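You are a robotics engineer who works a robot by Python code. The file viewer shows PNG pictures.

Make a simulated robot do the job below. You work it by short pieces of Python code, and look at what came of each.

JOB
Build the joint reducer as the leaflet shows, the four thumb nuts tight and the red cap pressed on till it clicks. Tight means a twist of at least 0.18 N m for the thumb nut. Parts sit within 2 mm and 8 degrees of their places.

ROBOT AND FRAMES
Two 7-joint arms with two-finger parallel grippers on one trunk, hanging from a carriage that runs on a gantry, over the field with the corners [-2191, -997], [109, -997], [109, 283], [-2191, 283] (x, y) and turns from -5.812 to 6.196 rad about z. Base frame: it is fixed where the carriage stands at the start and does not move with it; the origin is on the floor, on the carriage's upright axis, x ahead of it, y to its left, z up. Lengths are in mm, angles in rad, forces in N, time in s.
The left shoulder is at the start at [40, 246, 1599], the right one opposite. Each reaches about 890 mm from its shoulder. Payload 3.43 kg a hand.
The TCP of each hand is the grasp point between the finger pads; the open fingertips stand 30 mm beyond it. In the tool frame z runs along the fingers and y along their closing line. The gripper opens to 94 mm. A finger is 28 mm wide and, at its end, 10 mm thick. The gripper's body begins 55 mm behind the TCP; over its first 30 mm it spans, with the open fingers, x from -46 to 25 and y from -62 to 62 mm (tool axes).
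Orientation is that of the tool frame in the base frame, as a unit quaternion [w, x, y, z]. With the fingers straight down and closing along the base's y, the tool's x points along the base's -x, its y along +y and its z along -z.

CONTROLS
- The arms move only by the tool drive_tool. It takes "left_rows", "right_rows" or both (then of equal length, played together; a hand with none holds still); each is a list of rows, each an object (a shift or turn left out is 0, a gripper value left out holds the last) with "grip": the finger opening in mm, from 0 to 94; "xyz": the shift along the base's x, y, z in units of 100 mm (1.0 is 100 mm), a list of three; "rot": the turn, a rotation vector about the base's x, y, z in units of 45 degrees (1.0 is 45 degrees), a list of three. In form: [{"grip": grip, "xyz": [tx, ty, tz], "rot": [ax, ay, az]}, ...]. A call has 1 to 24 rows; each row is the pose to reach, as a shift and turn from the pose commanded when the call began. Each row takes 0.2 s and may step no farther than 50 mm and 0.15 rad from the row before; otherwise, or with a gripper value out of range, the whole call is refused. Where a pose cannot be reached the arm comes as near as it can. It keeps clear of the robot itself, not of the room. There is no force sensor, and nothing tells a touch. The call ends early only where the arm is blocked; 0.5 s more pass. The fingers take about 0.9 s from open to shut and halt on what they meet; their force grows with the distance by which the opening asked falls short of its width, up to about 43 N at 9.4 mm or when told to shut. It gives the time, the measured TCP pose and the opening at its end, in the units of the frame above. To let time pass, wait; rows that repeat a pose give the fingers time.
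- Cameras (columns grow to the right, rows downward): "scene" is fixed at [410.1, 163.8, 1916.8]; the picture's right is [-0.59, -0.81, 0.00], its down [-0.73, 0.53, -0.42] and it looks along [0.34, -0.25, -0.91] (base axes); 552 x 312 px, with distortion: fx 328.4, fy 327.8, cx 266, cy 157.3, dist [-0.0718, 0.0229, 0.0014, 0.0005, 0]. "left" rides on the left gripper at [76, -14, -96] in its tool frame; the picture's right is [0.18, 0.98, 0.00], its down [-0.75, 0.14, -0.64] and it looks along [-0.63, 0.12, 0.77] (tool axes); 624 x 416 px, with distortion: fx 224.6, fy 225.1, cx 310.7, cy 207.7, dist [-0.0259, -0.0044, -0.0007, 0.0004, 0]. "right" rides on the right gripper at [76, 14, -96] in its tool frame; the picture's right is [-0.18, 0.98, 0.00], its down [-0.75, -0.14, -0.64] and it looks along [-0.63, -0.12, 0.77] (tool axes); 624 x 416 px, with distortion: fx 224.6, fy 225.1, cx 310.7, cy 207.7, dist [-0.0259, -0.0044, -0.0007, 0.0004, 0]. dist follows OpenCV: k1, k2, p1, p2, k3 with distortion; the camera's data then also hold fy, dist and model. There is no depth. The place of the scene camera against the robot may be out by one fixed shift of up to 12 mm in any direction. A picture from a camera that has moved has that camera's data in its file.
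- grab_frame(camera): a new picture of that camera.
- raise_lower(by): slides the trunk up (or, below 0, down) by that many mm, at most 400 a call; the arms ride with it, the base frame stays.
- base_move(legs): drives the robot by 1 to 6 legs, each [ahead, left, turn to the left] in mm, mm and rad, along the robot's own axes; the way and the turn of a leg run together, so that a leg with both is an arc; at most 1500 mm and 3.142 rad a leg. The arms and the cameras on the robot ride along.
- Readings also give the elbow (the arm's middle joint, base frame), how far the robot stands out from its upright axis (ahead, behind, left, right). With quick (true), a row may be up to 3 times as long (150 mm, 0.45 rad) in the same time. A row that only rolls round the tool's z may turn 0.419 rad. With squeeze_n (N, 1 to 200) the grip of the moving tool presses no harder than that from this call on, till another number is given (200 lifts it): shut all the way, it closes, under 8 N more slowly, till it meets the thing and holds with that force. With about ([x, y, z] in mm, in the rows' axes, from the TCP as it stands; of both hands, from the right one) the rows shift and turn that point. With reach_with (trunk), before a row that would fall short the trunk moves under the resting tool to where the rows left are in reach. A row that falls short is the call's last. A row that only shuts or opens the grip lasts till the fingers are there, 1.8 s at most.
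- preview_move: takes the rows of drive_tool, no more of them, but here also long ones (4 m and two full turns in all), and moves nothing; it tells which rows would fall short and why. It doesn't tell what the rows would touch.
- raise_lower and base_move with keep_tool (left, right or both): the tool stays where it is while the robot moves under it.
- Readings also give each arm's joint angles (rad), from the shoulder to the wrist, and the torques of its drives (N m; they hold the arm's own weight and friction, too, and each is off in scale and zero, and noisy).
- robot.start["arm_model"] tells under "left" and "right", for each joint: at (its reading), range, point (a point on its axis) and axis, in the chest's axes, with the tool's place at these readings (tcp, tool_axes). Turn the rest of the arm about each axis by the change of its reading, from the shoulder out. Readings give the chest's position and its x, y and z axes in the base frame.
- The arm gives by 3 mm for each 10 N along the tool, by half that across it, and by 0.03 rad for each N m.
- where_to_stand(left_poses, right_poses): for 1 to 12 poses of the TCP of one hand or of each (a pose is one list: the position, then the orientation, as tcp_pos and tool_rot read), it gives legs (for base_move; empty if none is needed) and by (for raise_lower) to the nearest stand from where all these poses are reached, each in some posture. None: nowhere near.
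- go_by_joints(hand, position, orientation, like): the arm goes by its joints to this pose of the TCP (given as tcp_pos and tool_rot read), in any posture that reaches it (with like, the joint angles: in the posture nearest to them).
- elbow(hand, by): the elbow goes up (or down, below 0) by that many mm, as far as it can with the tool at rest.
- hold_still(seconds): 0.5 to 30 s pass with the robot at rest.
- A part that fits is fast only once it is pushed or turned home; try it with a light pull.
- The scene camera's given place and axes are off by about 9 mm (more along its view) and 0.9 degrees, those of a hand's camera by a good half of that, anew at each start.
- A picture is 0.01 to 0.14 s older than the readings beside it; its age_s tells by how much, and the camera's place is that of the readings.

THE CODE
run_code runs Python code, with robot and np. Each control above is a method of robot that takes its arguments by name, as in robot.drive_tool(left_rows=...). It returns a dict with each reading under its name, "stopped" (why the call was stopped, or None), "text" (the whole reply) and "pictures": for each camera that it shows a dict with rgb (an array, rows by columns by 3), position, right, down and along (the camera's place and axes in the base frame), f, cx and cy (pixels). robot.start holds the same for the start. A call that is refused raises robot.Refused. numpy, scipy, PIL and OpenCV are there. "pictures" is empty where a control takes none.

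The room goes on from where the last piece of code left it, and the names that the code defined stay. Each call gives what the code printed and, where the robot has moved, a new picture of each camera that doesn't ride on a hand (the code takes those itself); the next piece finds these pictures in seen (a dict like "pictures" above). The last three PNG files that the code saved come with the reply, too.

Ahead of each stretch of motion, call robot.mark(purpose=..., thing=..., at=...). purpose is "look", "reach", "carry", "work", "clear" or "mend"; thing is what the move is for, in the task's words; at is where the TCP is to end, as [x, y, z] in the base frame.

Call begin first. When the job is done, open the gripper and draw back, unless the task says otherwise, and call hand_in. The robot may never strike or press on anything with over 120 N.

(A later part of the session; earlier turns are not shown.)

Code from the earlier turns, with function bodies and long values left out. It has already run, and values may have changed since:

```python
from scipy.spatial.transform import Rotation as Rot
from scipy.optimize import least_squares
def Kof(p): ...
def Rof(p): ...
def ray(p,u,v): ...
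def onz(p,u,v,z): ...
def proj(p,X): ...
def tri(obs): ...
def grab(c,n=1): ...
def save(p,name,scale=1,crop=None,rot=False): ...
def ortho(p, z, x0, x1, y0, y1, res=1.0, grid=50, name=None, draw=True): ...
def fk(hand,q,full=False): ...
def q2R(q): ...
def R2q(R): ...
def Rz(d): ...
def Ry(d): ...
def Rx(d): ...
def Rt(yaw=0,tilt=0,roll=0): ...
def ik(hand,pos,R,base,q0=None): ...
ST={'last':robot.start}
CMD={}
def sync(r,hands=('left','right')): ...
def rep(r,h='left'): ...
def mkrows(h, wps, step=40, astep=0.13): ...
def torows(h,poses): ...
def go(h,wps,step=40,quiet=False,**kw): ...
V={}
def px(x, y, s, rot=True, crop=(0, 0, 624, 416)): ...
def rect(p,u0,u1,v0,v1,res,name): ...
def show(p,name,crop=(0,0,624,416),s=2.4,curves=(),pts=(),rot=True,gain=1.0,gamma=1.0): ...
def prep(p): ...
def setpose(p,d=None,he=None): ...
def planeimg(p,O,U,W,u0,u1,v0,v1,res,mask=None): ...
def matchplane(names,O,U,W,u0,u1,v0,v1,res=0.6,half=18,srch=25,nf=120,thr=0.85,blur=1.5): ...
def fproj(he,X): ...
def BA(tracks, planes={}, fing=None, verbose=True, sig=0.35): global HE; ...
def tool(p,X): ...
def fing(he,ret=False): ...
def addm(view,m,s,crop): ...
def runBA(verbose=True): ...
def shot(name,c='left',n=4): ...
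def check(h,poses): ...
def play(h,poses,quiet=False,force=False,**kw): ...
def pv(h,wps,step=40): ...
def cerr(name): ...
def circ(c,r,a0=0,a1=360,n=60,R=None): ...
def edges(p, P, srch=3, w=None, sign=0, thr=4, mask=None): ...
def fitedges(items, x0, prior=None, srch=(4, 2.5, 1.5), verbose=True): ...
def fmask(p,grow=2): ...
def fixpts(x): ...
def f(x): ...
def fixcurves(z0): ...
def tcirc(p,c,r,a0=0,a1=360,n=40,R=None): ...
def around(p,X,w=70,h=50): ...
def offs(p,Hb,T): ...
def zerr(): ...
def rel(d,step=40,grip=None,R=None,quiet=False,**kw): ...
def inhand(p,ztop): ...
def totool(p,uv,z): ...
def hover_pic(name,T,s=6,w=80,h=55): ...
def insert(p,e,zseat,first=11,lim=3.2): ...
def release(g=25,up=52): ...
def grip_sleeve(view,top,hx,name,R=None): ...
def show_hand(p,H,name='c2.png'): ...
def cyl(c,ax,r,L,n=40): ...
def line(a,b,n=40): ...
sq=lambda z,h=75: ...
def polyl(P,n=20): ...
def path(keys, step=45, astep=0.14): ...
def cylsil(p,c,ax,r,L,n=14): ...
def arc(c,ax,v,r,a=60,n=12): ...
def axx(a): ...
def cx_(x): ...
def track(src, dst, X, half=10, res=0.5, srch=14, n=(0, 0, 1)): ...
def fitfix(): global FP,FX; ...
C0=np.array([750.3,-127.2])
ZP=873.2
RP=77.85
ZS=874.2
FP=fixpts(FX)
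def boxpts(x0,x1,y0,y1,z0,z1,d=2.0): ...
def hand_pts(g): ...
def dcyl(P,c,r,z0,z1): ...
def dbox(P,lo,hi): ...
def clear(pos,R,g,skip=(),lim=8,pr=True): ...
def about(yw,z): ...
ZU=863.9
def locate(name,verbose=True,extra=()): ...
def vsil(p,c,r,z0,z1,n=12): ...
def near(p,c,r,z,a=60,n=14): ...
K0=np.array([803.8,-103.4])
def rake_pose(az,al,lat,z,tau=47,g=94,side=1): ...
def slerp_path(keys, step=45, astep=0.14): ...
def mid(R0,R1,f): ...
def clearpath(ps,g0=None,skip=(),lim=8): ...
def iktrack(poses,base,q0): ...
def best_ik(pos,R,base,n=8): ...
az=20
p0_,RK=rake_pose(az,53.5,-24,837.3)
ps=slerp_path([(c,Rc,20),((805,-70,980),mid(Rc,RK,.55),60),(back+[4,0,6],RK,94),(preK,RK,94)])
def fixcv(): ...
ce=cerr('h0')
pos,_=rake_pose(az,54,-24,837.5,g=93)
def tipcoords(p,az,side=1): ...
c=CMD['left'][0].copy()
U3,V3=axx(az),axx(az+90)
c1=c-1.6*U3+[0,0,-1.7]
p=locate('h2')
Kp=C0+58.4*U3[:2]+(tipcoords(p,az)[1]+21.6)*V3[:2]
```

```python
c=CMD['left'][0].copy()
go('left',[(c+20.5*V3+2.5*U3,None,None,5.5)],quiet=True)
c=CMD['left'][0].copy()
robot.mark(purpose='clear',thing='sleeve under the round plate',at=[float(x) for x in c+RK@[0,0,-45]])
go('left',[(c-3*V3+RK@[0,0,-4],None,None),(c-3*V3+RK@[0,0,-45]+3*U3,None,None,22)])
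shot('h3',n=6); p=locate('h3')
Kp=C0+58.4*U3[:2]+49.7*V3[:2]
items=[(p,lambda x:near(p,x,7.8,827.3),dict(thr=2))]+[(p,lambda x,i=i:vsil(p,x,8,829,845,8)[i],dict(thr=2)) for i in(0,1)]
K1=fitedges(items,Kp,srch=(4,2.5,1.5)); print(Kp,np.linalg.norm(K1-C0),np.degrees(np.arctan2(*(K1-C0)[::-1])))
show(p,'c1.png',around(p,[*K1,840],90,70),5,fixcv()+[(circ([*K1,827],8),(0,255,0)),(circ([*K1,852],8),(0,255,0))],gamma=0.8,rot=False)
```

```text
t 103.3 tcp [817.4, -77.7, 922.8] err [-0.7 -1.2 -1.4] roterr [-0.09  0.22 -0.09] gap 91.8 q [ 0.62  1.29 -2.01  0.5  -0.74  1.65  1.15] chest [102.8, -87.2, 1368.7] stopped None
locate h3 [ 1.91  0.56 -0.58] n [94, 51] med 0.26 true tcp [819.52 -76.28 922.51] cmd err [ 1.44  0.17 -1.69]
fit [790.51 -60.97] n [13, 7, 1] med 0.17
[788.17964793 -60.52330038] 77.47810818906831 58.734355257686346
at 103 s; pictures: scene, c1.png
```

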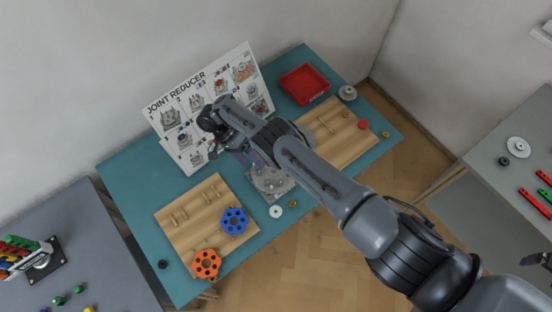

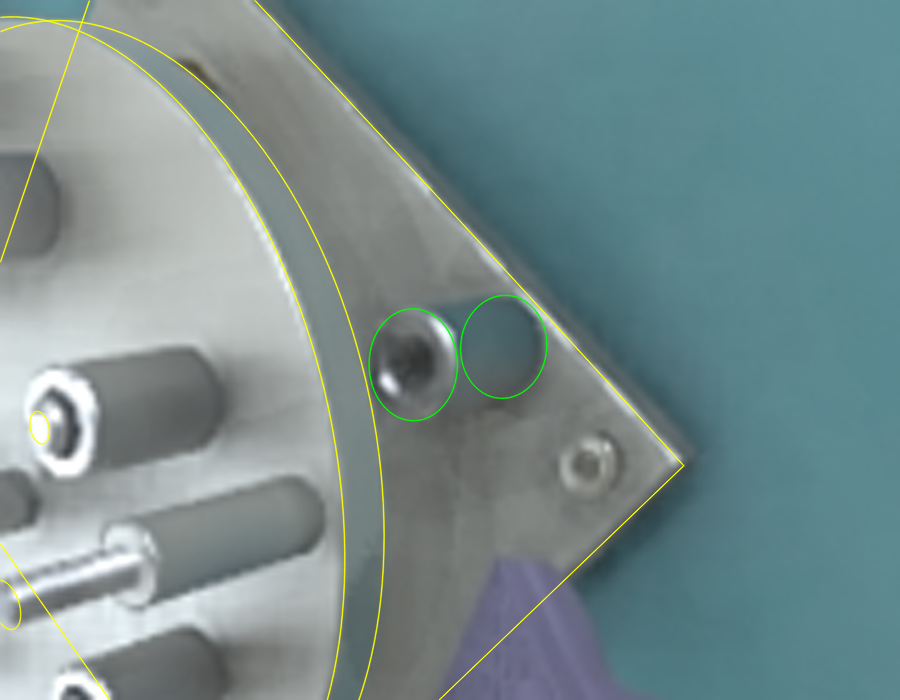

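```python
K1=np.array([790.1,-61.0]); ya=-121; ta=26; RK2=Rt(ya,ta); fw=axx(ya)
B=np.r_[K1,844.0]+6*fw; tK=B+RK2@np.array([13.5,0,-30]); print(tK)
for b in (0,15,35): clear(tK+RK2@[0,0,-b],RK2,26)
HbK=RK2.T@(np.r_[K1,827]-tK); print(HbK)
for yw in (-121,-105,-90): R=Rt(yw,ta); clear(np.r_[FP['p0'][:2],ZS]-R@HbK,R,22,skip=('pin0',),lim=12)
c,Rc=CMD['left']; preK2=tK+RK2@[0,0,-30]-4*fw
ps=slerp_path([(c,Rc,92),(c+[14,12,28],mid(Rc,RK2,.2),75),((828,-22,930),mid(Rc,RK2,.7),35),(preK2+RK2@[0,0,-12],RK2,28),(preK2,RK2,28)],step=40)
clearpath(ps,lim=10); print(len(ps),check('left',ps+[(tK,RK2,28)]))
```

```text
[800.03243409 -44.46965373 865.04581091]
[800.  -44.5 865. ] 26 [(2.2, 'f+', 'plate'), (2.2, 'f+', 'screw1'), (2.2, 'f-', 'plate'), (5.1, 'f+', 'square')]
[803.4 -38.8 878.5] 26 [(3.4, 'f+', 'plate'), (3.4, 'f-', 'plate')]
[807.9 -31.3 896.5] 26 []
[-6.54926227e-01  8.08333582e-14  4.26492719e+01]
[ 760.2 -162.6  912.2] 22 [(-0.0, 'f+', 'pin1'), (5.1, 'f+', 'plate'), (5.1, 'f-', 'plate'), (5.4, 'f+', 'post0'), (5.9, 'f-', 'shaft')]
[ 755.3 -160.5  912.2] 22 [(-0.8, 'f+', 'pin1'), (5.1, 'f+', 'plate'), (5.1, 'f-', 'plate'), (9.6, 'f-', 'pin6'), (11.0, 'f-', 'shaft')]
[ 750.3 -159.8  912.2] 22 [(5.1, 'f+', 'plate'), (5.1, 'f-', 'plate'), (5.6, 'f+', 'pin1'), (5.6, 'f-', 'pin6')]
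9 True
at 103 s; pictures: scene
```

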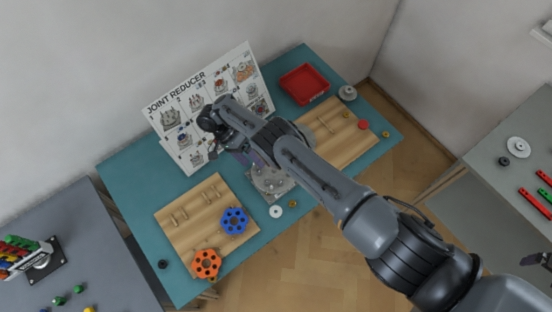

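```python
robot.mark(purpose='reach',thing='sleeve',at=[float(x) for x in tK])
play('left',ps)
shot('i0',n=6); p=locate('i0')
items=[(p,lambda x:near(p,x,7.8,827.3),dict(thr=2))]+[(p,lambda x,i=i:vsil(p,x,8,829,849,8)[i],dict(thr=2)) for i in(0,1)]
K2=fitedges(items,K1,srch=(3,2,1.5))
show(p,'c1.png',around(p,[*K1,850],110,75),5,fixcv()+[(circ([*K2,827],8),(0,255,0)),(circ([*K2,852],8),(0,255,0))],gamma=0.8)
```

```text
t 105.6 tcp [807.9, -27.7, 892.3] err [-1.   2.1  0.3] roterr [ 0.17 -0.23  0.31] gap 27.6 q [ 1.09  1.79 -2.44  1.29  0.09  0.74  0.74] chest [103.5, -85.7, 1372.1] stopped None
locate i0 [ 0.44 -1.39 -1.06] n [11, 28] med 0.12 true tcp [809.12 -29.18 891.15] cmd err [ 0.25  0.59 -0.86]
fit [789.67 -61.62] n [14, 8, 8] med 0.17
at 106 s; pictures: scene, c1.png
```

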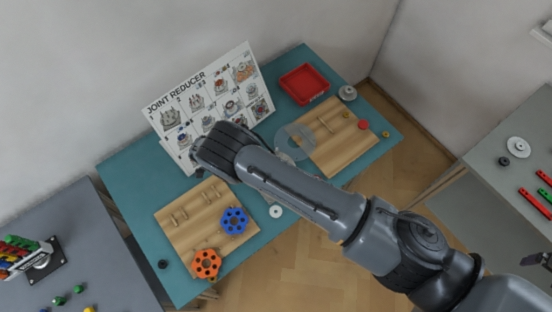

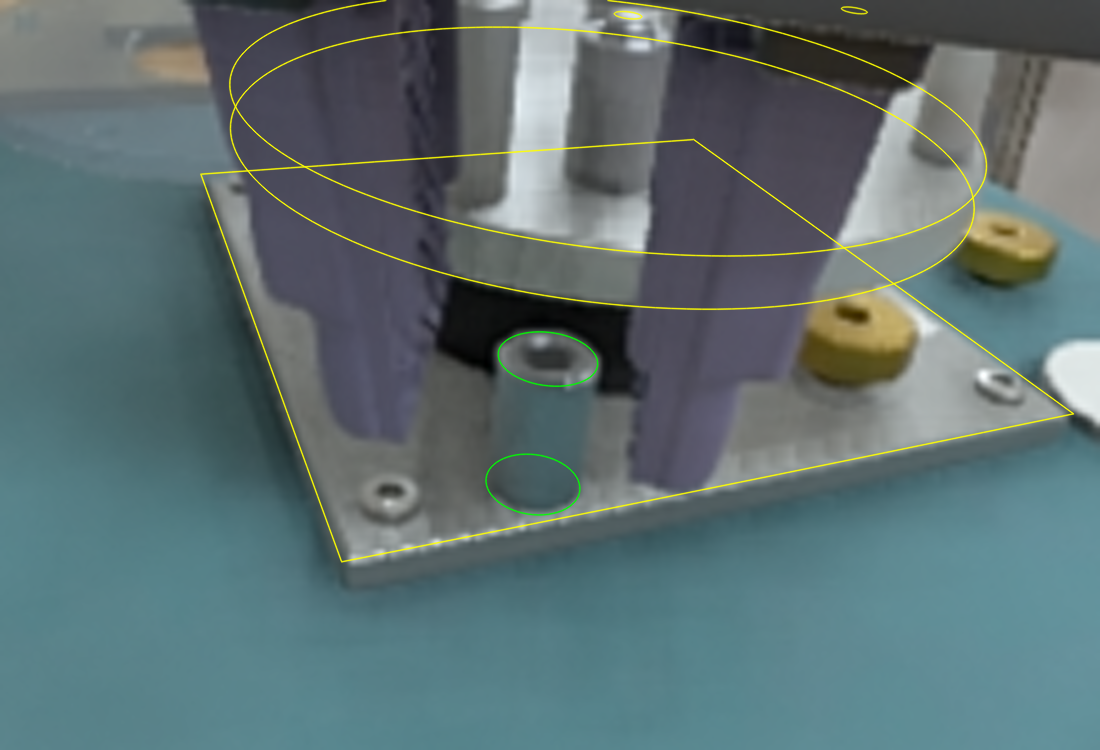

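```python
SH=25.0; K2=0.5*(K2+K1)
tK=np.r_[K2,844.3]+5.7*fw+RK2@np.array([13.5,-0.35,-30])-cerr('i0')
go('left',[(tK+RK2@[0,0,-13]-1.5*fw,RK2,25,20),(tK,RK2,None,14),(None,None,0)])
shot('i1',n=5); p=locate('i1')
ax_t=p['Rt'].T@np.array([0,0,-1.]); ax_t[1]=0; ax_t/=np.linalg.norm(ax_t); Hb=p['Rt'].T@(np.r_[K2,827]-p['tt']); print(Hb); Hb[1]=0.35; H=Hb-SH*ax_t; HR=np.c_[np.cross([0,1,0],ax_t),[0,1,0],ax_t]
show(p,'c2.png',around(p,[*K2,845],60,45),6,fixcv()+[(tcirc(p,H,8,R=HR),(255,0,0)),(tcirc(p,H,4.2,R=HR),(255,0,0)),(tcirc(p,Hb,8,R=HR),(255,0,0))],gamma=0.7)
tl=np.degrees(np.arctan2(ax_t[0],ax_t[2])); R=Rt(-90,tl); T=FP['p0']+[0,0,5]; tg=T-R@Hb-[1,1,-0.5]; c=CMD['left'][0]
robot.mark(purpose='carry',thing='sleeve',at=[float(a) for a in tg-[0,0,33]])
ps=[(c-5*fw+[0,0,3],RK2,None),(c-16*fw+[0,0,10],RK2,None)]+path([(*(c-16*fw+[0,0,10]),ya,ta,0,-1),(*(c-20*fw+[0,0,75]),ya+3,ta,0,-1),(785,-70,975,-105,tl,0,-1),(*(tg+[4,22,22]),-92,tl,0,-1),(*tg,-90,tl,0,-1)],step=38)
clearpath(ps,15,lim=5)
play('left',ps)
p,e=hover_pic('i2',T,w=100,h=65,s=5)
```

```text
t 107.1 tcp [798.1, -45.9, 866.6] err [-1.3 -1.   0.4] roterr [ 0.17 -0.23  0.31] gap 14.9 q [ 1.09  1.68 -2.58  1.26  0.28  0.68  0.89] chest [103.3, -85.9, 1372.1] stopped None
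locate i1 [ 1.73  0.43 -1.16] n [3, 43] med 0.13 true tcp [800.5  -44.83 865.6 ] cmd err [ 1.08  0.1  -0.61]
[-0.85589908 -0.7590531  43.27597035]
0 [802. -41. 869.] 15 [(4.0, 'f+', 'plate'), (4.0, 'f-', 'plate')]
t 109.4 tcp [750.9, -159.5, 947.3] err [2.  1.  0.6] roterr [0.2  0.1  0.06] gap 14.9 q [ 0.81  1.96 -1.87  1.85 -0.1   0.18  1.26] chest [105.5, -86.8, 1370.1] stopped None
locate i2 [-0.09 -1.53 -1.41] n [107, 0] med 0.11 true tcp [ 750.41 -160.21  946.18] cmd err [ 1.46  0.3  -0.51]
part at [ 750.72 -179.66  907.51] to go [-0.42  0.56  0.08]
at 109 s; pictures: scene, c2.png, c1.png
```

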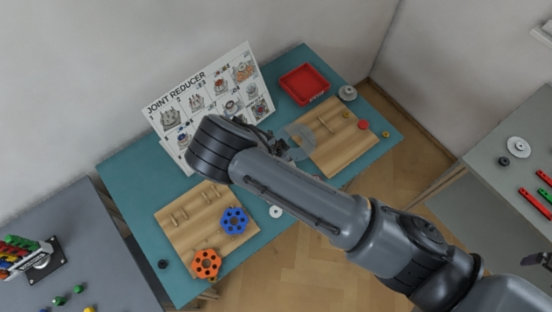

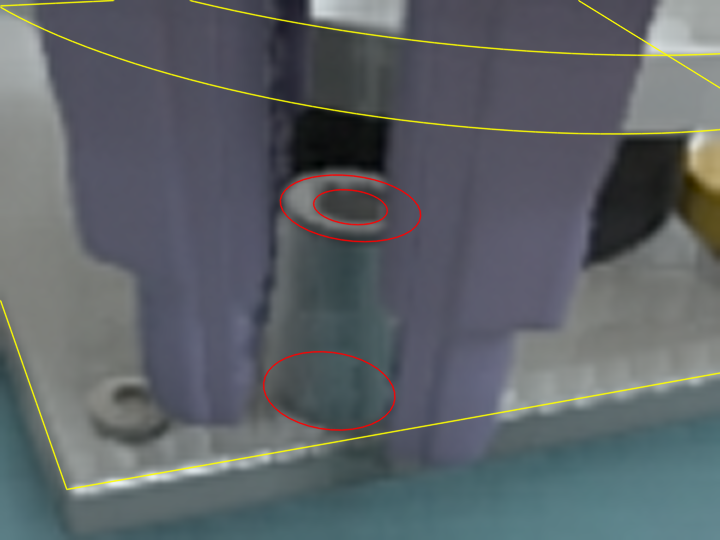

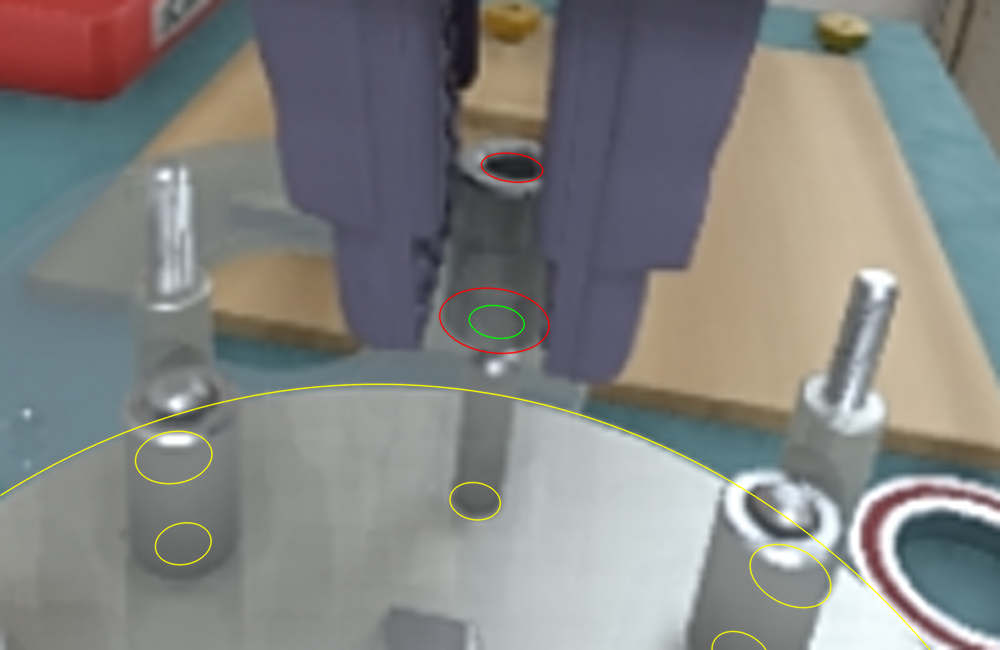

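```python
e[0]-=0.3
ok=insert(p,e,ZS+0.6,first=12)
shot('i3',n=3); p=locate('i3'); e=offs(p,Hb,[*FP['p0'][:2],ZS])
show(p,'c1.png',around(p,tool(p,Hb),70,50),5,gamma=0.8)
for k in ('a5','a0','b0','b1','c0','d0','e0','L0','S0'):
    print(k,'blue',np.round(proj(V[k],[700,80,845])),'orange',np.round(proj(V[k],[637,225,845])))
ims=[show(V[k],None,around(V[k],[700,80,843],70,70),4.5) for k in ('a5','c0','a0')]
save(np.hstack(ims),'c2.png'); print([around(V[k],[700,80,843],70,70) for k in ('a5','c0','a0')])
```

```text
after entry dz 0.2
t 111.2 tcp [749.3, -161.2, 914.6] err [ 1.1 -1.3  0.6] roterr [-0.22  0.16 -0.04] gap 14.9 q [ 0.81  1.87 -1.96  1.78 -0.    0.16  1.27] chest [105.7, -87.2, 1370.1] stopped None
at seat dz 0.0
locate i3 [ 0.24  1.15 -1.11] n [82, 0] med 0.17 true tcp [ 749.8  -159.27  913.23] cmd err [ 1.57  0.68 -0.75]
part at [ 750.09 -178.96  874.69] to go [ 0.21 -0.14 -0.49]
a5 blue [531.  86.] orange [668.  68.]
a0 blue [568.  43.] orange [-10000. -10000.]
b0 blue [509. -16.] orange [-10000. -10000.]
b1 blue [169. -56.] orange [-10000. -10000.]
c0 blue [438. 234.] orange [658.  43.]
d0 blue [208. 219.] orange [205.  24.]
e0 blue [ 89. 264.] orange [-21. 151.]
L0 blue [244. 214.] orange [314. 202.]
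S0 blue [232. 220.] orange [205. 263.]
[(459, 15, 599, 155), (366, 161, 506, 301), (484, 0, 624, 140)]
at 111 s; pictures: scene, c1.png, c2.png
```

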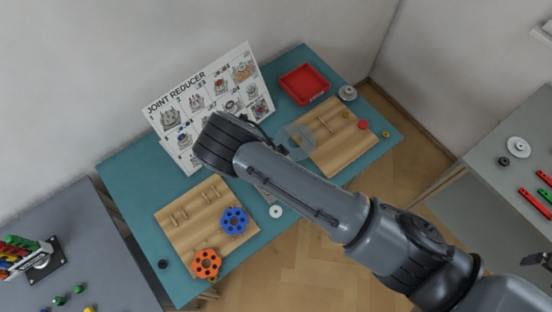

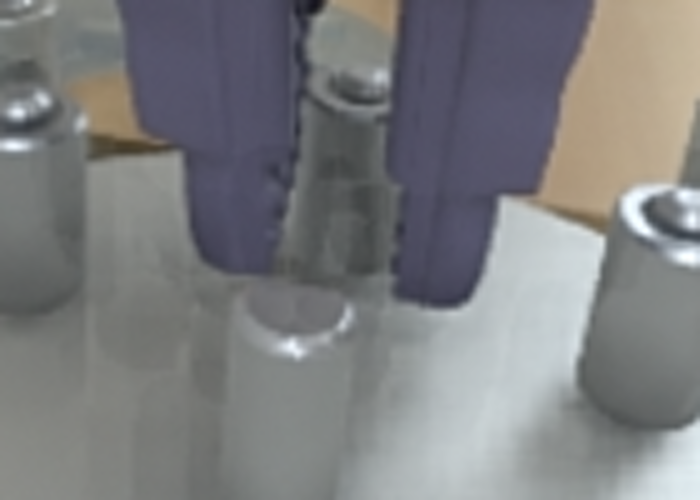

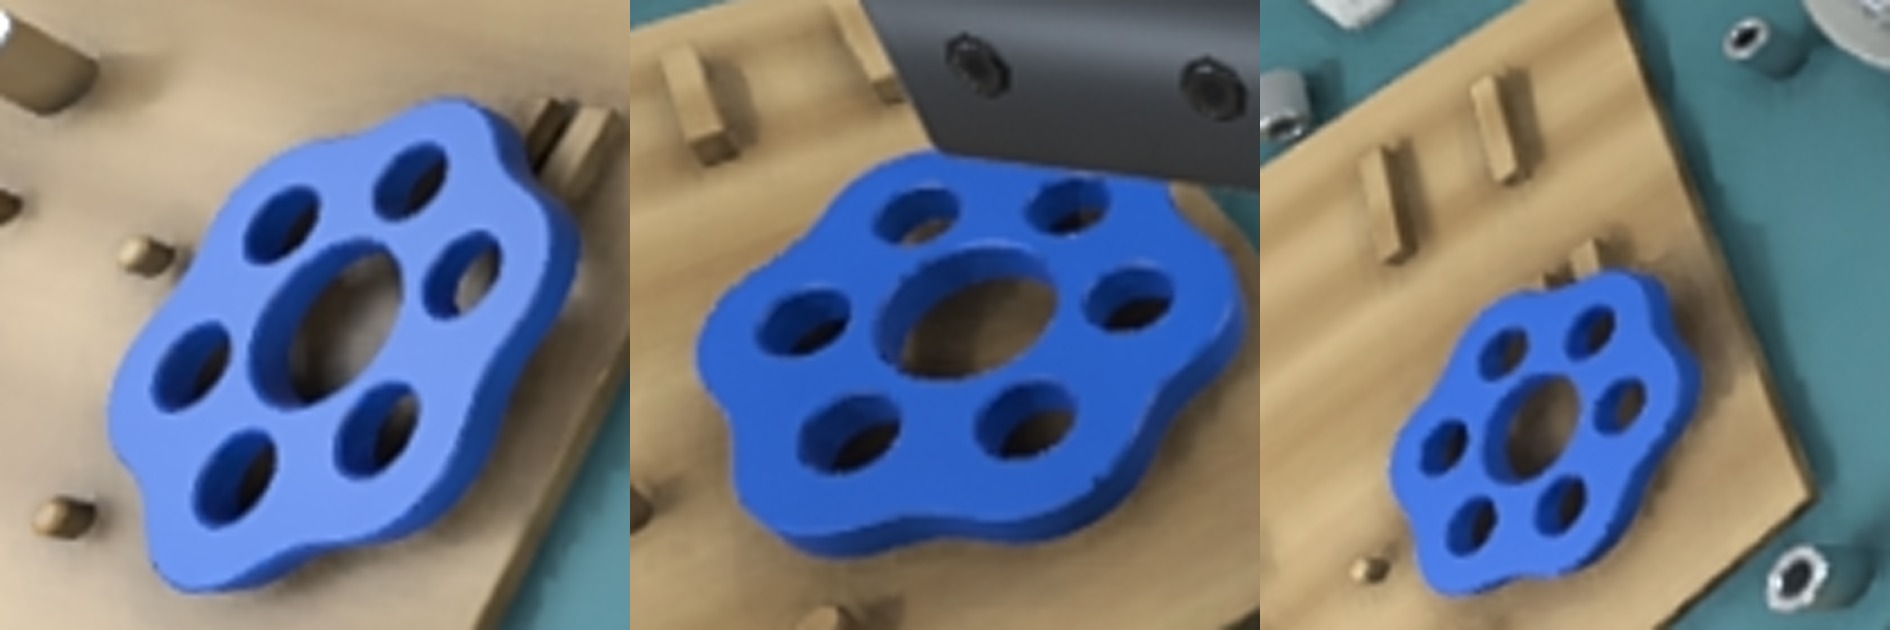

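```python
def cyc(R=52,r=8.3,e=3.0,n=240):
    t=np.linspace(0,2*np.pi,n+1)
    x=R*np.cos(t)-e*np.cos(7*t); y=R*np.sin(t)-e*np.sin(7*t); dx=-R*np.sin(t)+7*e*np.sin(7*t); dy=R*np.cos(t)-7*e*np.cos(7*t); L=np.hypot(dx,dy)
    return np.c_[x-r*dy/L,y+r*dx/L,0*t]   # valley on the x axis
def dpose(x): return np.array(x[:3]),Rot.from_rotvec(np.radians([x[3],x[4],0])).as_matrix()@Rz(x[5])
def dw(x,P): c,R=dpose(x); return c+P@R.T
def holes(rh): return np.array([[rh*np.cos(a),rh*np.sin(a),0] for a in np.radians(np.arange(6)*60)])
def fit_holes(obs,x0):
    # obs: list of (view, pixel); x: pose(6), hole circle radius ; hole 0 on x axis
    x=np.array(x0,float)
    for it in range(3):
        def f(x):
            Pw=dw(x,np.vstack([holes(x[6]),[0,0,0]])); o=[]
            for k,uv in obs: d=proj(V[k],Pw)-uv; o.append(d[np.argmin((d**2).sum(1))])
            return np.concatenate(o)
        so=least_squares(f,x,loss='soft_l1',f_scale=.5); x=so.x
    print(np.round(x,2),'med',np.round(np.median(np.abs(so.fun)),2)); return x
ca=(459,15,599,155); cc=(366,161,506,301)
ob=[('a5',px(*q,4.5,True,ca)) for q in [(411,181),(282,224),(191,366),(234,478),(377,429),(462,274),(326,323)]]+[('c0',px(*q,4.5,True,cc)) for q in [(287,214),(438,207),(499,299),(396,421),(219,433),(174,322),(336,311)]]
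ob+=[('d0',px(*q,2.4)) for q in [(1051,455),(1061,507),(1006,526),(999,472)]]+[('e0',px(*q,2.4)) for q in [(1246,329),(1298,346),(1333,381),(1317,402),(1261,384),(1228,348),(1279,366)]]
xb=fit_holes(ob,[699,78,845,0,0,0,28])
co=(120,0,310,130)
ob=[('d0',px(*q,6,True,co)) for q in [(443,306),(697,329),(876,618),(326,572),(605,603)]]+[('L0',px(*q,12,True,(280,165,350,235))) for q in [(373,266),(528,282),(591,401),(494,515),(331,497),(274,374),(430,387)]]+[('e0',px(1464,582,2.4))]
ob+=[('S0',(80+(a+.5)/4-.5,20+(b+.5)/4-.5)) for a,b in [(501,937),(534,949),(539,986),(510,1010),(477,997),(473,960),(506,972)]]
xo=fit_holes(ob,[638,225,845,0,0,35,28])
def disc_cv(x,lobe0,R=52,r=8.3,e=3,rh=None,rr=6.5,rc=13):
    O=cyc(R,r,e)@Rz(30 if lobe0 else 0).T
    return [dw(x,O)]+[dw(x,circ(h,rr)) for h in holes(x[6])]+[dw(x,circ([0,0,0],rc))]
save(np.hstack([show(V['a5'],None,ca,5,disc_cv(xb,True)),show(V['c0'],None,cc,5,disc_cv(xb,True))]),'c1.png')
show(V['d0'],'c2.png',co,5,disc_cv(xo,False))
```

```text
[ 6.9879e+02  7.6260e+01  8.4178e+02 -3.1300e+00 -5.5600e+00 -3.3000e-01
  2.8010e+01] med 0.31
[ 6.3939e+02  2.2332e+02  8.4373e+02  5.1000e-01 -6.4200e+00  3.3900e+01
  2.8060e+01] med 0.32
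at 111 s; pictures: c1.png, c2.png
```

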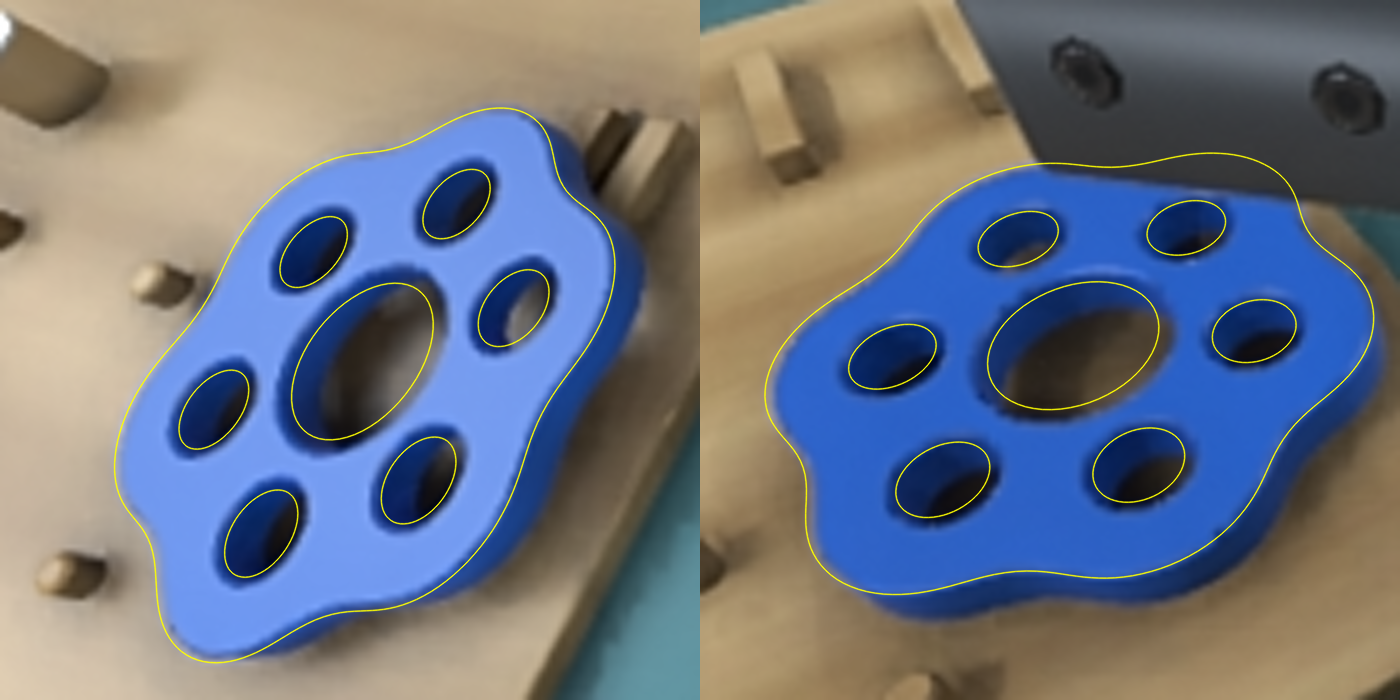

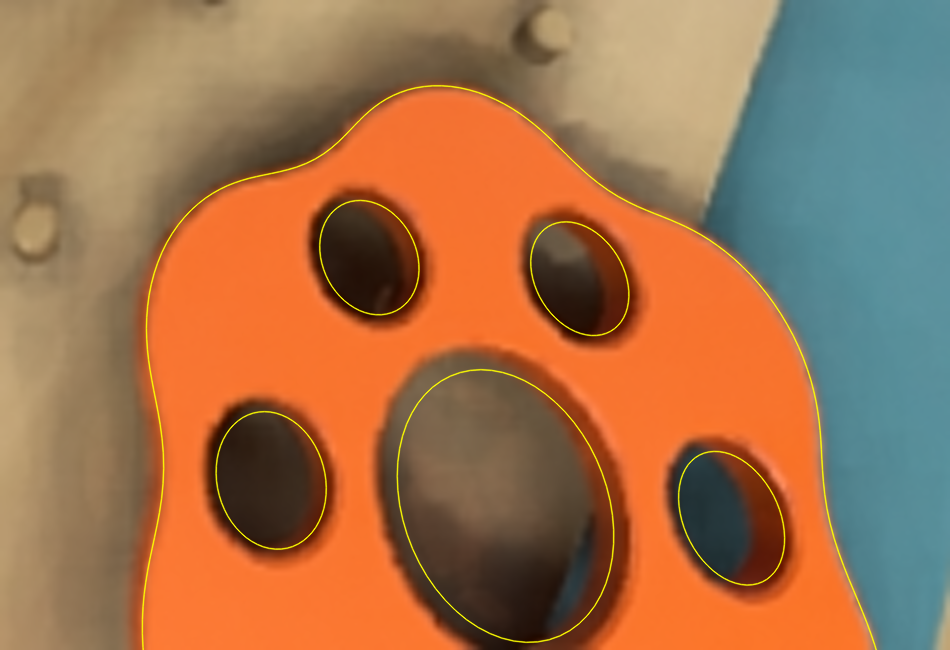

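```python
# refine the disc shape from edges
def sh_items(p,fx,lobe0):
    M=fmask(p) if not lobe0 else None
    it=[(p,lambda x,i=i:dw(fx(x),circ(holes(x[0])[i],x[1],n=30)),dict(thr=8)) for i in range(6)]+[(p,lambda x:dw(fx(x),circ([0,0,0],x[2],n=50)),dict(thr=8))]
    it+=[(p,lambda x:dw(fx(x),cyc(52,x[3],x[4],120)@Rz(30 if lobe0 else 0).T),dict(thr=10))]
    return it
xs=fitedges(sh_items(V['d0'],lambda x:x[5:],False)+sh_items(V['L0'],lambda x:x[5:],False),[28,7.5,15.3,8.3,3,*xo[:6]],prior=[.05,9,9,9,9,9,9,9,9,9,9],srch=(2,1.5)); xo[:6]=xs[5:]
O=cyc(52,8.4,3,720)[:,:2]
# frame: x toward p0 (phi=0)
SL=np.array([[52*np.cos(a),52*np.sin(a)] for a in np.radians(np.arange(7)*360/7)])
def best_grasp(Ow,cen,W=14,Tk=10):
    res=[]
    for d in np.arange(0,180,1.):
        u=np.array([np.cos(np.radians(d)),np.sin(np.radians(d))]); v=np.array([-u[1],u[0]]); al=(Ow-cen)@u; la=(Ow-cen)@v; sa=(SL-cen)@u; sl=(SL-cen)@v
        for s in np.arange(-22,22.1,.5):
            m=np.abs(la-s)<W; a1,a0=al[m].max(),al[m].min()
            if a1-a0>88: continue
            l1,l0=la[m][al[m].argmax()],la[m][al[m].argmin()]; cl=1e9
            for lo,hi in((a1,a1+Tk+1.5),(a0-Tk-1.5,a0)):
                dx=np.maximum(np.maximum(lo-sa,sa-hi),0); dy=np.maximum(np.abs(sl-s)-W,0); cl=min(cl,(np.hypot(dx,dy)-8).min())
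            res.append((round(cl,2),d,s,round(a1-a0,1),round(l1,1),round(l0,1)))
    return sorted(res,reverse=True)
ro=best_grasp(O+[3,0],np.array([3,0.])); print([tuple(map(float,r)) for r in ro[:8]])
rb=best_grasp(O@Rz(30)[:2,:2].T+[-3,0],np.array([-3,0.])); print([tuple(map(float,r)) for r in rb[:8]])
```

```text
fit [ 2.7960e+01  7.6400e+00  1.5240e+01  8.6700e+00  2.9500e+00  6.3966e+02
  2.2340e+02  8.4389e+02 -3.4000e-01 -6.1300e+00  3.3800e+01] n [30, 0, 0, 30, 30, 30, 40, 71, 28, 30, 30, 30, 30, 30, 48, 111] med 0.21
[(-0.28, 115.0, 13.5, 85.5, 16.0, 11.9), (-0.28, 65.0, 13.5, 85.5, 11.9, 16.0), (-0.36, 115.0, 14.0, 85.5, 16.0, 11.9), (-0.36, 65.0, 14.0, 85.5, 11.9, 16.0), (-0.38, 116.0, 13.0, 85.5, 15.6, 12.3), (-0.38, 64.0, 13.0, 85.5, 12.3, 15.6), (-0.59, 116.0, 13.5, 85.5, 15.6, 12.3), (-0.59, 64.0, 13.5, 85.5, 12.3, 15.6)]
[(0.07, 90.0, -13.5, 85.6, -14.1, -14.1), (-0.13, 140.0, -13.5, 87.6, -9.6, 0.5), (-0.13, 40.0, -13.5, 87.6, 0.5, -9.6), (-0.2, 141.0, -12.5, 87.4, -10.0, 1.2), (-0.2, 39.0, -12.5, 87.4, 1.2, -10.0), (-0.27, 90.0, -14.0, 85.6, -14.1, -14.1), (-0.39, 141.0, -13.0, 87.2, -10.0, 0.9), (-0.39, 39.0, -13.0, 87.2, 0.9, -10.0)]
at 111 s; pictures: none, as the robot has not moved
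```

```python
def hand_pts(g,d=1.5):
    o={}
    for nm,s in (('f+',1),('f-',-1)):
        P=np.vstack([boxpts(-14,14,0,10,13,30,d),boxpts(-15,15,0,16,-15,13),boxpts(-15,15,0,21,-55,-15,3)]); P[:,1]=s*(P[:,1]+g/2); o[nm]=P
    o['body']=np.vstack([boxpts(-46,25,-62,62,-85,-55,4),boxpts(-50,40,-65,65,-150,-85,8)]); o['cam']=boxpts(55,110,-35,20,-135,-80,6)
    return o
OUT=cyc(52,8.6,2.97,360)
def wedge(cen,valley_az,yaw,tilt,s,zb,lift=1.5):
    # returns tcp,R,gap,contact lengths; s: corner offset along 'forward'
    R=Rt(yaw,tilt); f=axx(yaw); l=axx(yaw+90); Ow=OUT@Rz(valley_az).T; al=Ow@l; la=Ow@f
    m=np.abs(la-s)<9; a1,a0=al[m].max(),al[m].min(); l1,l0=la[m][al[m].argmax()],la[m][al[m].argmin()]
    corner=np.r_[cen,zb+lift]+s*f+l*(a1+a0)/2; sx=-1 if tilt<0 else 1
    t=np.radians(abs(tilt)); cl=[]
    for q in (l1,l0):
        dq=(q-s)*sx; cl.append(round(float(10-lift-(dq*np.tan(t) if dq>0 else -dq/np.tan(t))),1))
    return corner-R@np.array([sx*14,0,30]),R,a1-a0,cl
def search(cen,vaz,zb,yaws,tilts,ss):
    res=[]
    for yaw in yaws:
        for tilt in tilts:
            for s in ss:
                pos,R,g,cl=wedge(cen,vaz,yaw,tilt,s,zb)
                if g>87 or min(cl)<5: continue
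                o=clear(pos,R,g+3,skip=('table','square','boardL','leaflet','pedestal','screw0','screw1','screw2','screw3'),lim=20,pr=False)
                res.append((o[0][0],yaw,tilt,s,round(float(g),1),cl,o[0][1:]))
    return sorted(res,key=lambda r:-r[0])
CO=C0+[0,-3]; CB=C0+[0,3]
for zb in (887,884):
    print(zb)
    for r_ in search(CO,30,zb,[-122,-120,-118,-116,-114,-66,-64,-62,-60,-58],[-45,-38],[-17,-15,-13,-11])[:4]: print('  ',r_)
print('blue')
for r_ in search(CB,0,887.5,[-90],[-45,-38,-30],[11,13,15,17])[:3]: print('  ',r_)
for r_ in search(CB,0,887.5,[90],[-45,-38,-30],[-11,-13,-15,-17])[:3]: print('  ',r_)
```

```text
887
   (0.0, -114, -38, -13, 84.9, [6.6, 6.2], ('f+', 'pin2'))
   (0.0, -66, -38, -13, 84.9, [6.2, 6.6], ('f-', 'pin5'))
   (-0.4, -116, -38, -13, 85.1, [7.6, 6.7], ('f+', 'post0'))
   (-0.4, -64, -38, -13, 85.1, [6.7, 7.6], ('f-', 'post3'))
884
   (-1.1, -114, -38, -13, 84.9, [6.6, 6.2], ('f+', 'pin2'))
   (-1.1, -66, -38, -13, 84.9, [6.2, 6.6], ('f+', 'pin3'))
   (-1.9, -116, -38, -11, 85.1, [7.5, 5.2], ('f+', 'post0'))
   (-1.9, -64, -38, -11, 85.1, [5.2, 7.5], ('f-', 'post3'))
blue
   (1.6, -90, -38, 17, 85.2, [6.0, 6.0], ('f+', 'post0'))
   (1.0, -90, -38, 15, 85.2, [7.5, 7.5], ('f+', 'pin2'))
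   (0.3, -90, -45, 11, 85.2, [5.7, 5.7], ('f+', 'post0'))
   (1.8, 90, -38, -11, 85.2, [6.3, 6.3], ('f+', 'pin5'))
   (1.5, 90, -45, -15, 85.2, [7.3, 7.3], ('f+', 'pin6'))
   (0.9, 90, -45, -13, 85.2, [7.7, 7.7], ('f+', 'pin5'))
at 111 s; pictures: none, as the robot has not moved
```

```python
def disc_grasp(x,valley_off,yaw_rel,s,depth):
    # tool pose on the disc; yaw_rel: tool yaw in the disc frame (hole 0 on x)
    c,Rd=dpose(x); Ow=OUT@Rz(valley_off).T; f=axx(yaw_rel); l=axx(yaw_rel+90); m=np.abs(Ow@f-s)<14; a1,a0=(Ow@l)[m].max(),(Ow@l)[m].min()
    return c+Rd@(s*f+l*(a1+a0)/2+[0,0,30-depth]),Rd@Rt(yaw_rel),a1-a0
tO,RO,gw=disc_grasp(xo,0,-95,-13.5,4.3); print(tO,gw)
c,Rc=CMD['left']
robot.mark(purpose='clear',thing='sleeve',at=[float(a) for a in c+[0,6,55]])
go('left',[(c,None,22),(c+[0,2,28],None,None,28),(c+[0,10,56],None,None,30)],quiet=True)
c,Rc=CMD['left']; preO=tO+RO@[0,0,-28]
ps=slerp_path([(c,Rc,22),((735,-60,985),mid(Rc,RO,.3),60),((660,170,950),mid(Rc,RO,.9),94),(preO,RO,94)],step=48)
robot.mark(purpose='reach',thing='orange disc',at=[float(a) for a in tO])
play('left',ps)
p=shot('j0',n=6); show(p,'c1.png',(100,20,520,290),3.5,disc_cv(xo,False,r=8.6,rr=7.6,rc=15.2),gamma=0.9)
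```

```text
[629.38902892 234.796415   868.56235017] 85.02437321728783
t 117.4 tcp [628.3, 236.2, 895.8] err [ 1.9  1.2 -0.6] roterr [-0.19 -0.2  -0.27] gap 91.7 q [-0.56  1.53 -1.92  1.7   0.96 -0.22  1.74] chest [104.6, -87.2, 1367.6] stopped None
at 117 s; pictures: scene, c1.png
```

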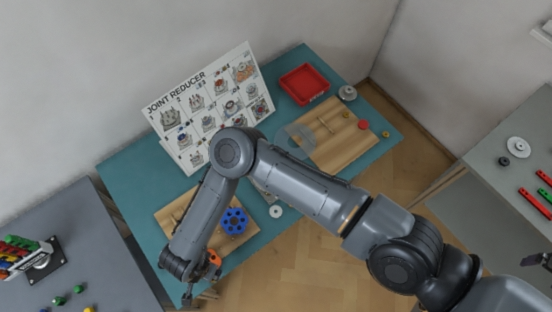

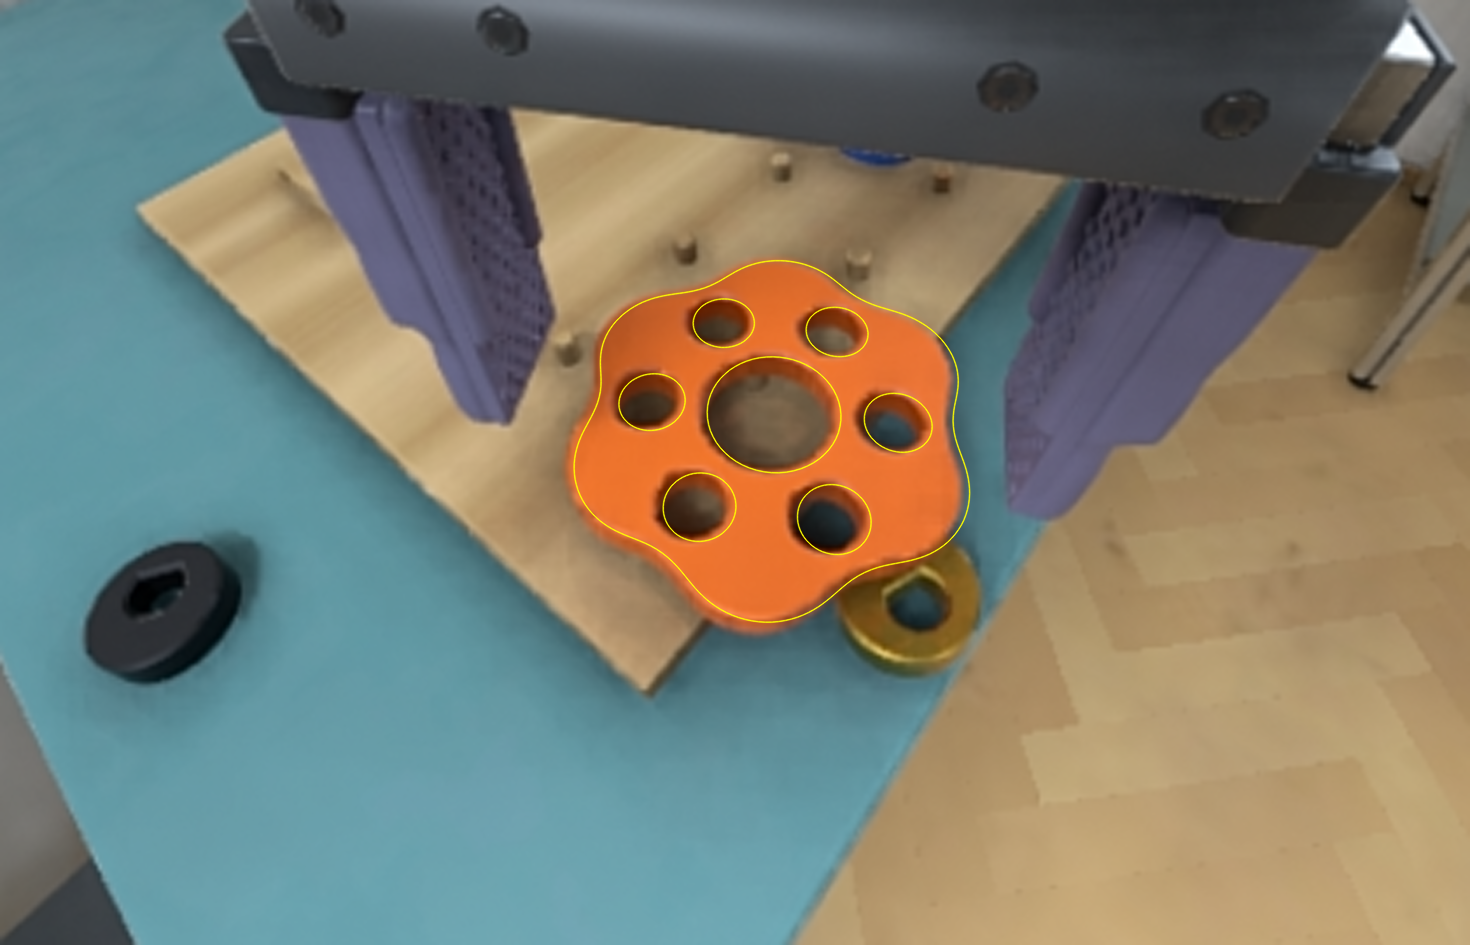

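```python
DS=dict(rh=28.0,rr=7.62,rc=15.22)
def disc_items(p,lobe0,tf=None,mask=None,thr=6):
    tf=tf or (lambda P:P)
    it=[(p,lambda x,h=h:tf(dw(x,circ(h,DS['rr'],n=30))),dict(thr=thr,mask=mask)) for h in holes(28)]+[(p,lambda x:tf(dw(x,circ([0,0,0],DS['rc'],n=50))),dict(thr=thr,mask=mask))]
    return it
def far_runs(p,x,lobe0,tf=None):
    tf=tf or (lambda P:P); O=cyc(52,8.6,2.97,180)@Rz(30 if lobe0 else 0).T; W=tf(dw(x,O)); T=np.gradient(W,axis=0); n=tf(dw(x,np.array([[0,0,1.],[0,0,0]]))); N=np.cross(T,n[0]-n[1])
    vis=np.sum(N*(p['position']-W),1)/np.linalg.norm(N,axis=1)<-4; idx=np.where(vis)[0]; runs=np.split(idx,np.where(np.diff(idx)>1)[0]+1)
    return [O[r] for r in runs if len(r)>4]
def fit_disc(p,x0,lobe0,prior,tf=None,srch=(3,2,1.5)):
    tf_=tf or (lambda P:P); M=fmask(p,1) if not lobe0 else fmask2(p)
    it=disc_items(p,lobe0,tf,M)+[(p,lambda x,O=O:tf_(dw(x,O)),dict(thr=8,mask=M)) for O in far_runs(p,x0,lobe0,tf)]
    return fitedges(it,x0,prior=prior,srch=srch)
def fmask2(p,grow=2):
    a=np.asarray(p['rgb'],float); m=((a[...,2]>a[...,1]*1.13)&(a[...,0]>a[...,1]*0.98)&(a[...,0]<a[...,2])&(a[...,2]<a[...,1]*1.8)).astype(np.uint8)
    return fmask(p,grow)
xj=fit_disc(p,xo[:6],False,[5,5,3,1,1,3])
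xo1=np.r_[xj,28]
show(p,'c1.png',(230,70,380,230),6,disc_cv(xo1,False,r=8.6,rr=7.62,rc=15.22),gamma=0.9)
tO,RO,gw=disc_grasp(xo1,0,-95,-13.5,4.3); print(tO,gw,cerr('j0'))
```

```text
fit [ 6.4113e+02  2.2419e+02  8.4405e+02 -1.7000e-01 -6.1200e+00  3.3470e+01] n [30, 30, 30, 30, 30, 30, 50, 15, 105] med 0.11
[630.92777564 235.54862222 868.7654559 ] 85.02437321728783 [ 2.08578781  1.29184318 -0.31692283]
at 117 s; pictures: c1.png
```

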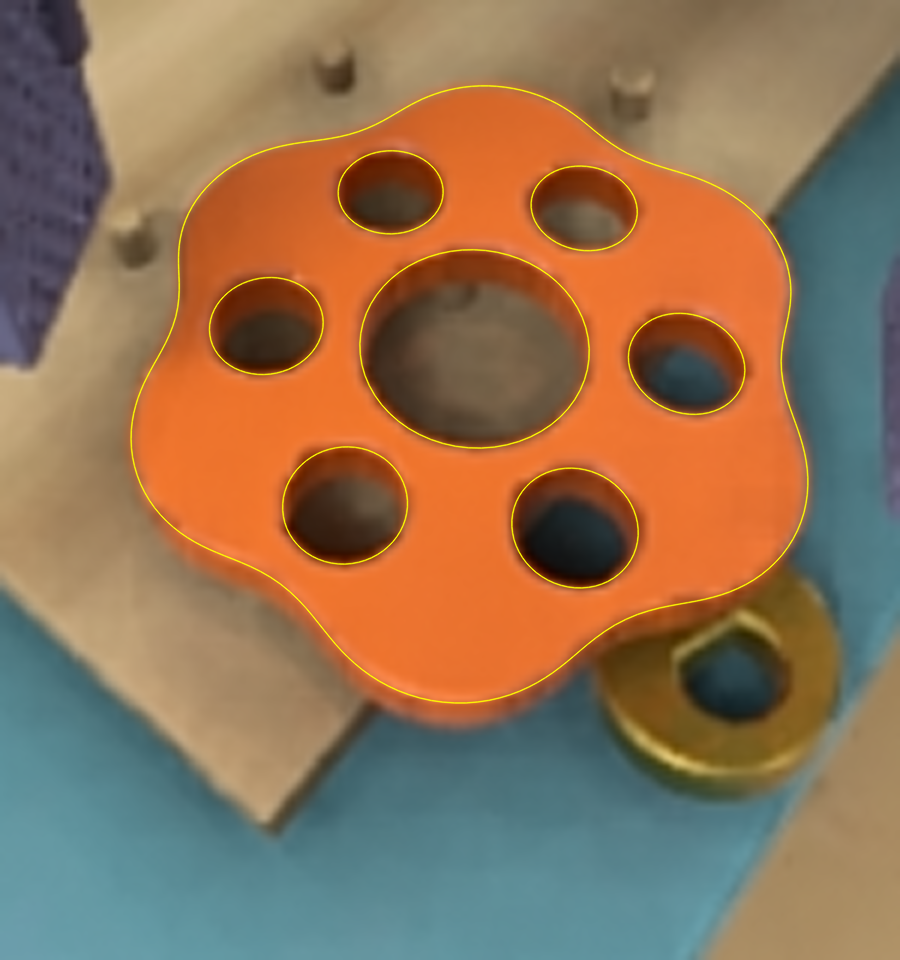

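```python
c_,Rd=dpose(xj); vdir=Rd.T@(c_-p['position']); a_=np.degrees(np.arctan2(vdir[1],vdir[0]))
th=fitedges([(p,lambda x:dw(xj,circ([0,0,-x[0]],15.1,a_-40,a_+40,20)),dict(thr=4))]+[(p,lambda x,h=h:dw(xj,circ(h+[0,0,-x[0]],7.5,a_-30,a_+30,8)),dict(thr=4)) for h in holes(28)],[8.5],srch=(2,1.5))
p5=V['c0']; c_,Rd=dpose(xb); vdir=Rd.T@(c_-p5['position']); a_=np.degrees(np.arctan2(vdir[1],vdir[0]))
th=fitedges([(p5,lambda x:dw(xb,circ([0,0,-x[0]],15.1,a_-40,a_+40,20)),dict(thr=4))],[8.5],srch=(3,1.5))
tO,RO,gw=disc_grasp(xo1,0,-95,-13.5,3.8)
dR=p['cmd'][1]@p['Rt'].T
go('left',[(tO-cerr('j0')+RO@[0,0,-12],dR@RO,None,20),(tO-cerr('j0'),dR@RO,None,12)])
p=shot('j1',n=4); xj1=fit_disc(p,xj,False,[5,5,3,.5,.5,1]); c_,Rd=dpose(xj1); print('disc in tool',np.round(p['Rt'].T@(c_-p['tt']),2),np.round(np.degrees(Rot.from_matrix((p['Rt'].T@Rd)@(RO.T@dpose(xj)[1]).T).as_rotvec()),2),'want',np.round(RO.T@(dpose(xj)[0]-tO),2))
```

```text
fit [7.92] n [20, 8, 8, 7, 8, 8, 8] med 0.09
fit [8.91] n [20] med 0.13
t 118.3 tcp [630.7, 236.6, 869.2] err [ 1.9  2.3 -0.4] roterr [-0.24  0.07  0.04] gap 91.7 q [-0.54  1.48 -1.89  1.63  0.9  -0.22  1.76] chest [104.7, -87.2, 1367.5] stopped None
fit [ 6.3964e+02  2.2495e+02  8.4230e+02 -5.6000e-01 -5.9000e+00  3.3490e+01] n [30, 30, 30, 30, 30, 30, 48, 15, 105] med 0.12
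disc in tool [-13.95   0.15  28.33] [ 0.12 -0.34  0.2 ] want [-13.5    1.22  26.2 ]
at 118 s; pictures: scene
```

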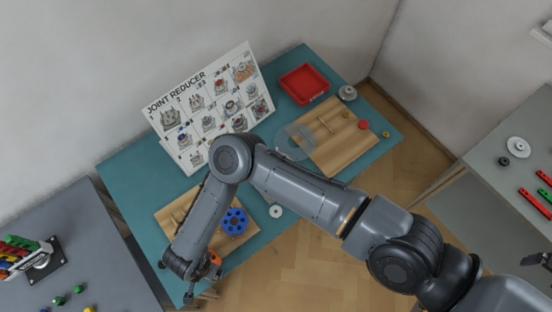

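```python
c,Rc=CMD['left']
go('left',[(c+Rc@[-0.3,-1.1,2.1],None,None),(None,None,0)])
c,Rc=CMD['left']
robot.mark(purpose='carry',thing='orange disc',at=[745,-118,930])
go('left',[(c+[0,0,12],None,None),(c+[3,-3,40],None,None,30)])
p=shot('j2',n=6)
def tf_tool(p): return lambda P:tool(p,P)
def pose2x(c,R):
    n=R[:,2]; ax=np.cross([0,0,1],n); ang=np.arctan2(np.linalg.norm(ax),n[2]); rv=ax/(np.linalg.norm(ax)+1e-12)*ang; Rr=Rot.from_rotvec(rv).as_matrix().T@R
    return np.r_[c,np.degrees(rv[:2]),np.degrees(np.arctan2(Rr[1,0],Rr[0,0]))]
def held_fit(p,ct,Rtd,lobe0,prior=(4,4,2,.7,.7,3)):
    x=fit_disc(p,pose2x(tool(p,ct),p['Rt']@Rtd),lobe0,prior); c_,Rd=dpose(x); ct=p['Rt'].T@(c_-p['tt']); Rtd=p['Rt'].T@Rd
    print('in tool',np.round(ct,2),'normal',np.round(Rtd[:,2],3)); return x,ct,Rtd
x,ct,Rtd=held_fit(p,np.array([-13.6,1.4,26.2]),RO.T@dpose(xj)[1],False)
show(p,'c1.png',(170,40,450,260),4,disc_cv(np.r_[x,28],False,r=8.6,rr=7.62,rc=15.22),gamma=0.9)
```

```text
t 119.7 tcp [628.9, 235.6, 867.9] err [0.7 2.1 0.5] roterr [-0.04 -0.05  0.05] gap 83.8 q [-0.53  1.48 -1.89  1.64  0.9  -0.22  1.76] chest [104.5, -87.2, 1367.5] stopped None
t 120.6 tcp [630.9, 232.4, 907.8] err [-0.3  1.9  0.4] roterr [-0.03 -0.04 -0.05] gap 83.8 q [-0.57  1.57 -1.92  1.73  0.96 -0.2   1.73] chest [104.5, -87.2, 1367.5] stopped None
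fit [ 6.4141e+02  2.2081e+02  8.8208e+02 -8.6000e-01 -5.9700e+00  3.3350e+01] n [30, 30, 29, 30, 30, 30, 50, 14, 103] med 0.14
in tool [-14.6    1.47  26.81] normal [ 0.012  0.006 -1.   ]
at 121 s; pictures: scene, c1.png
```

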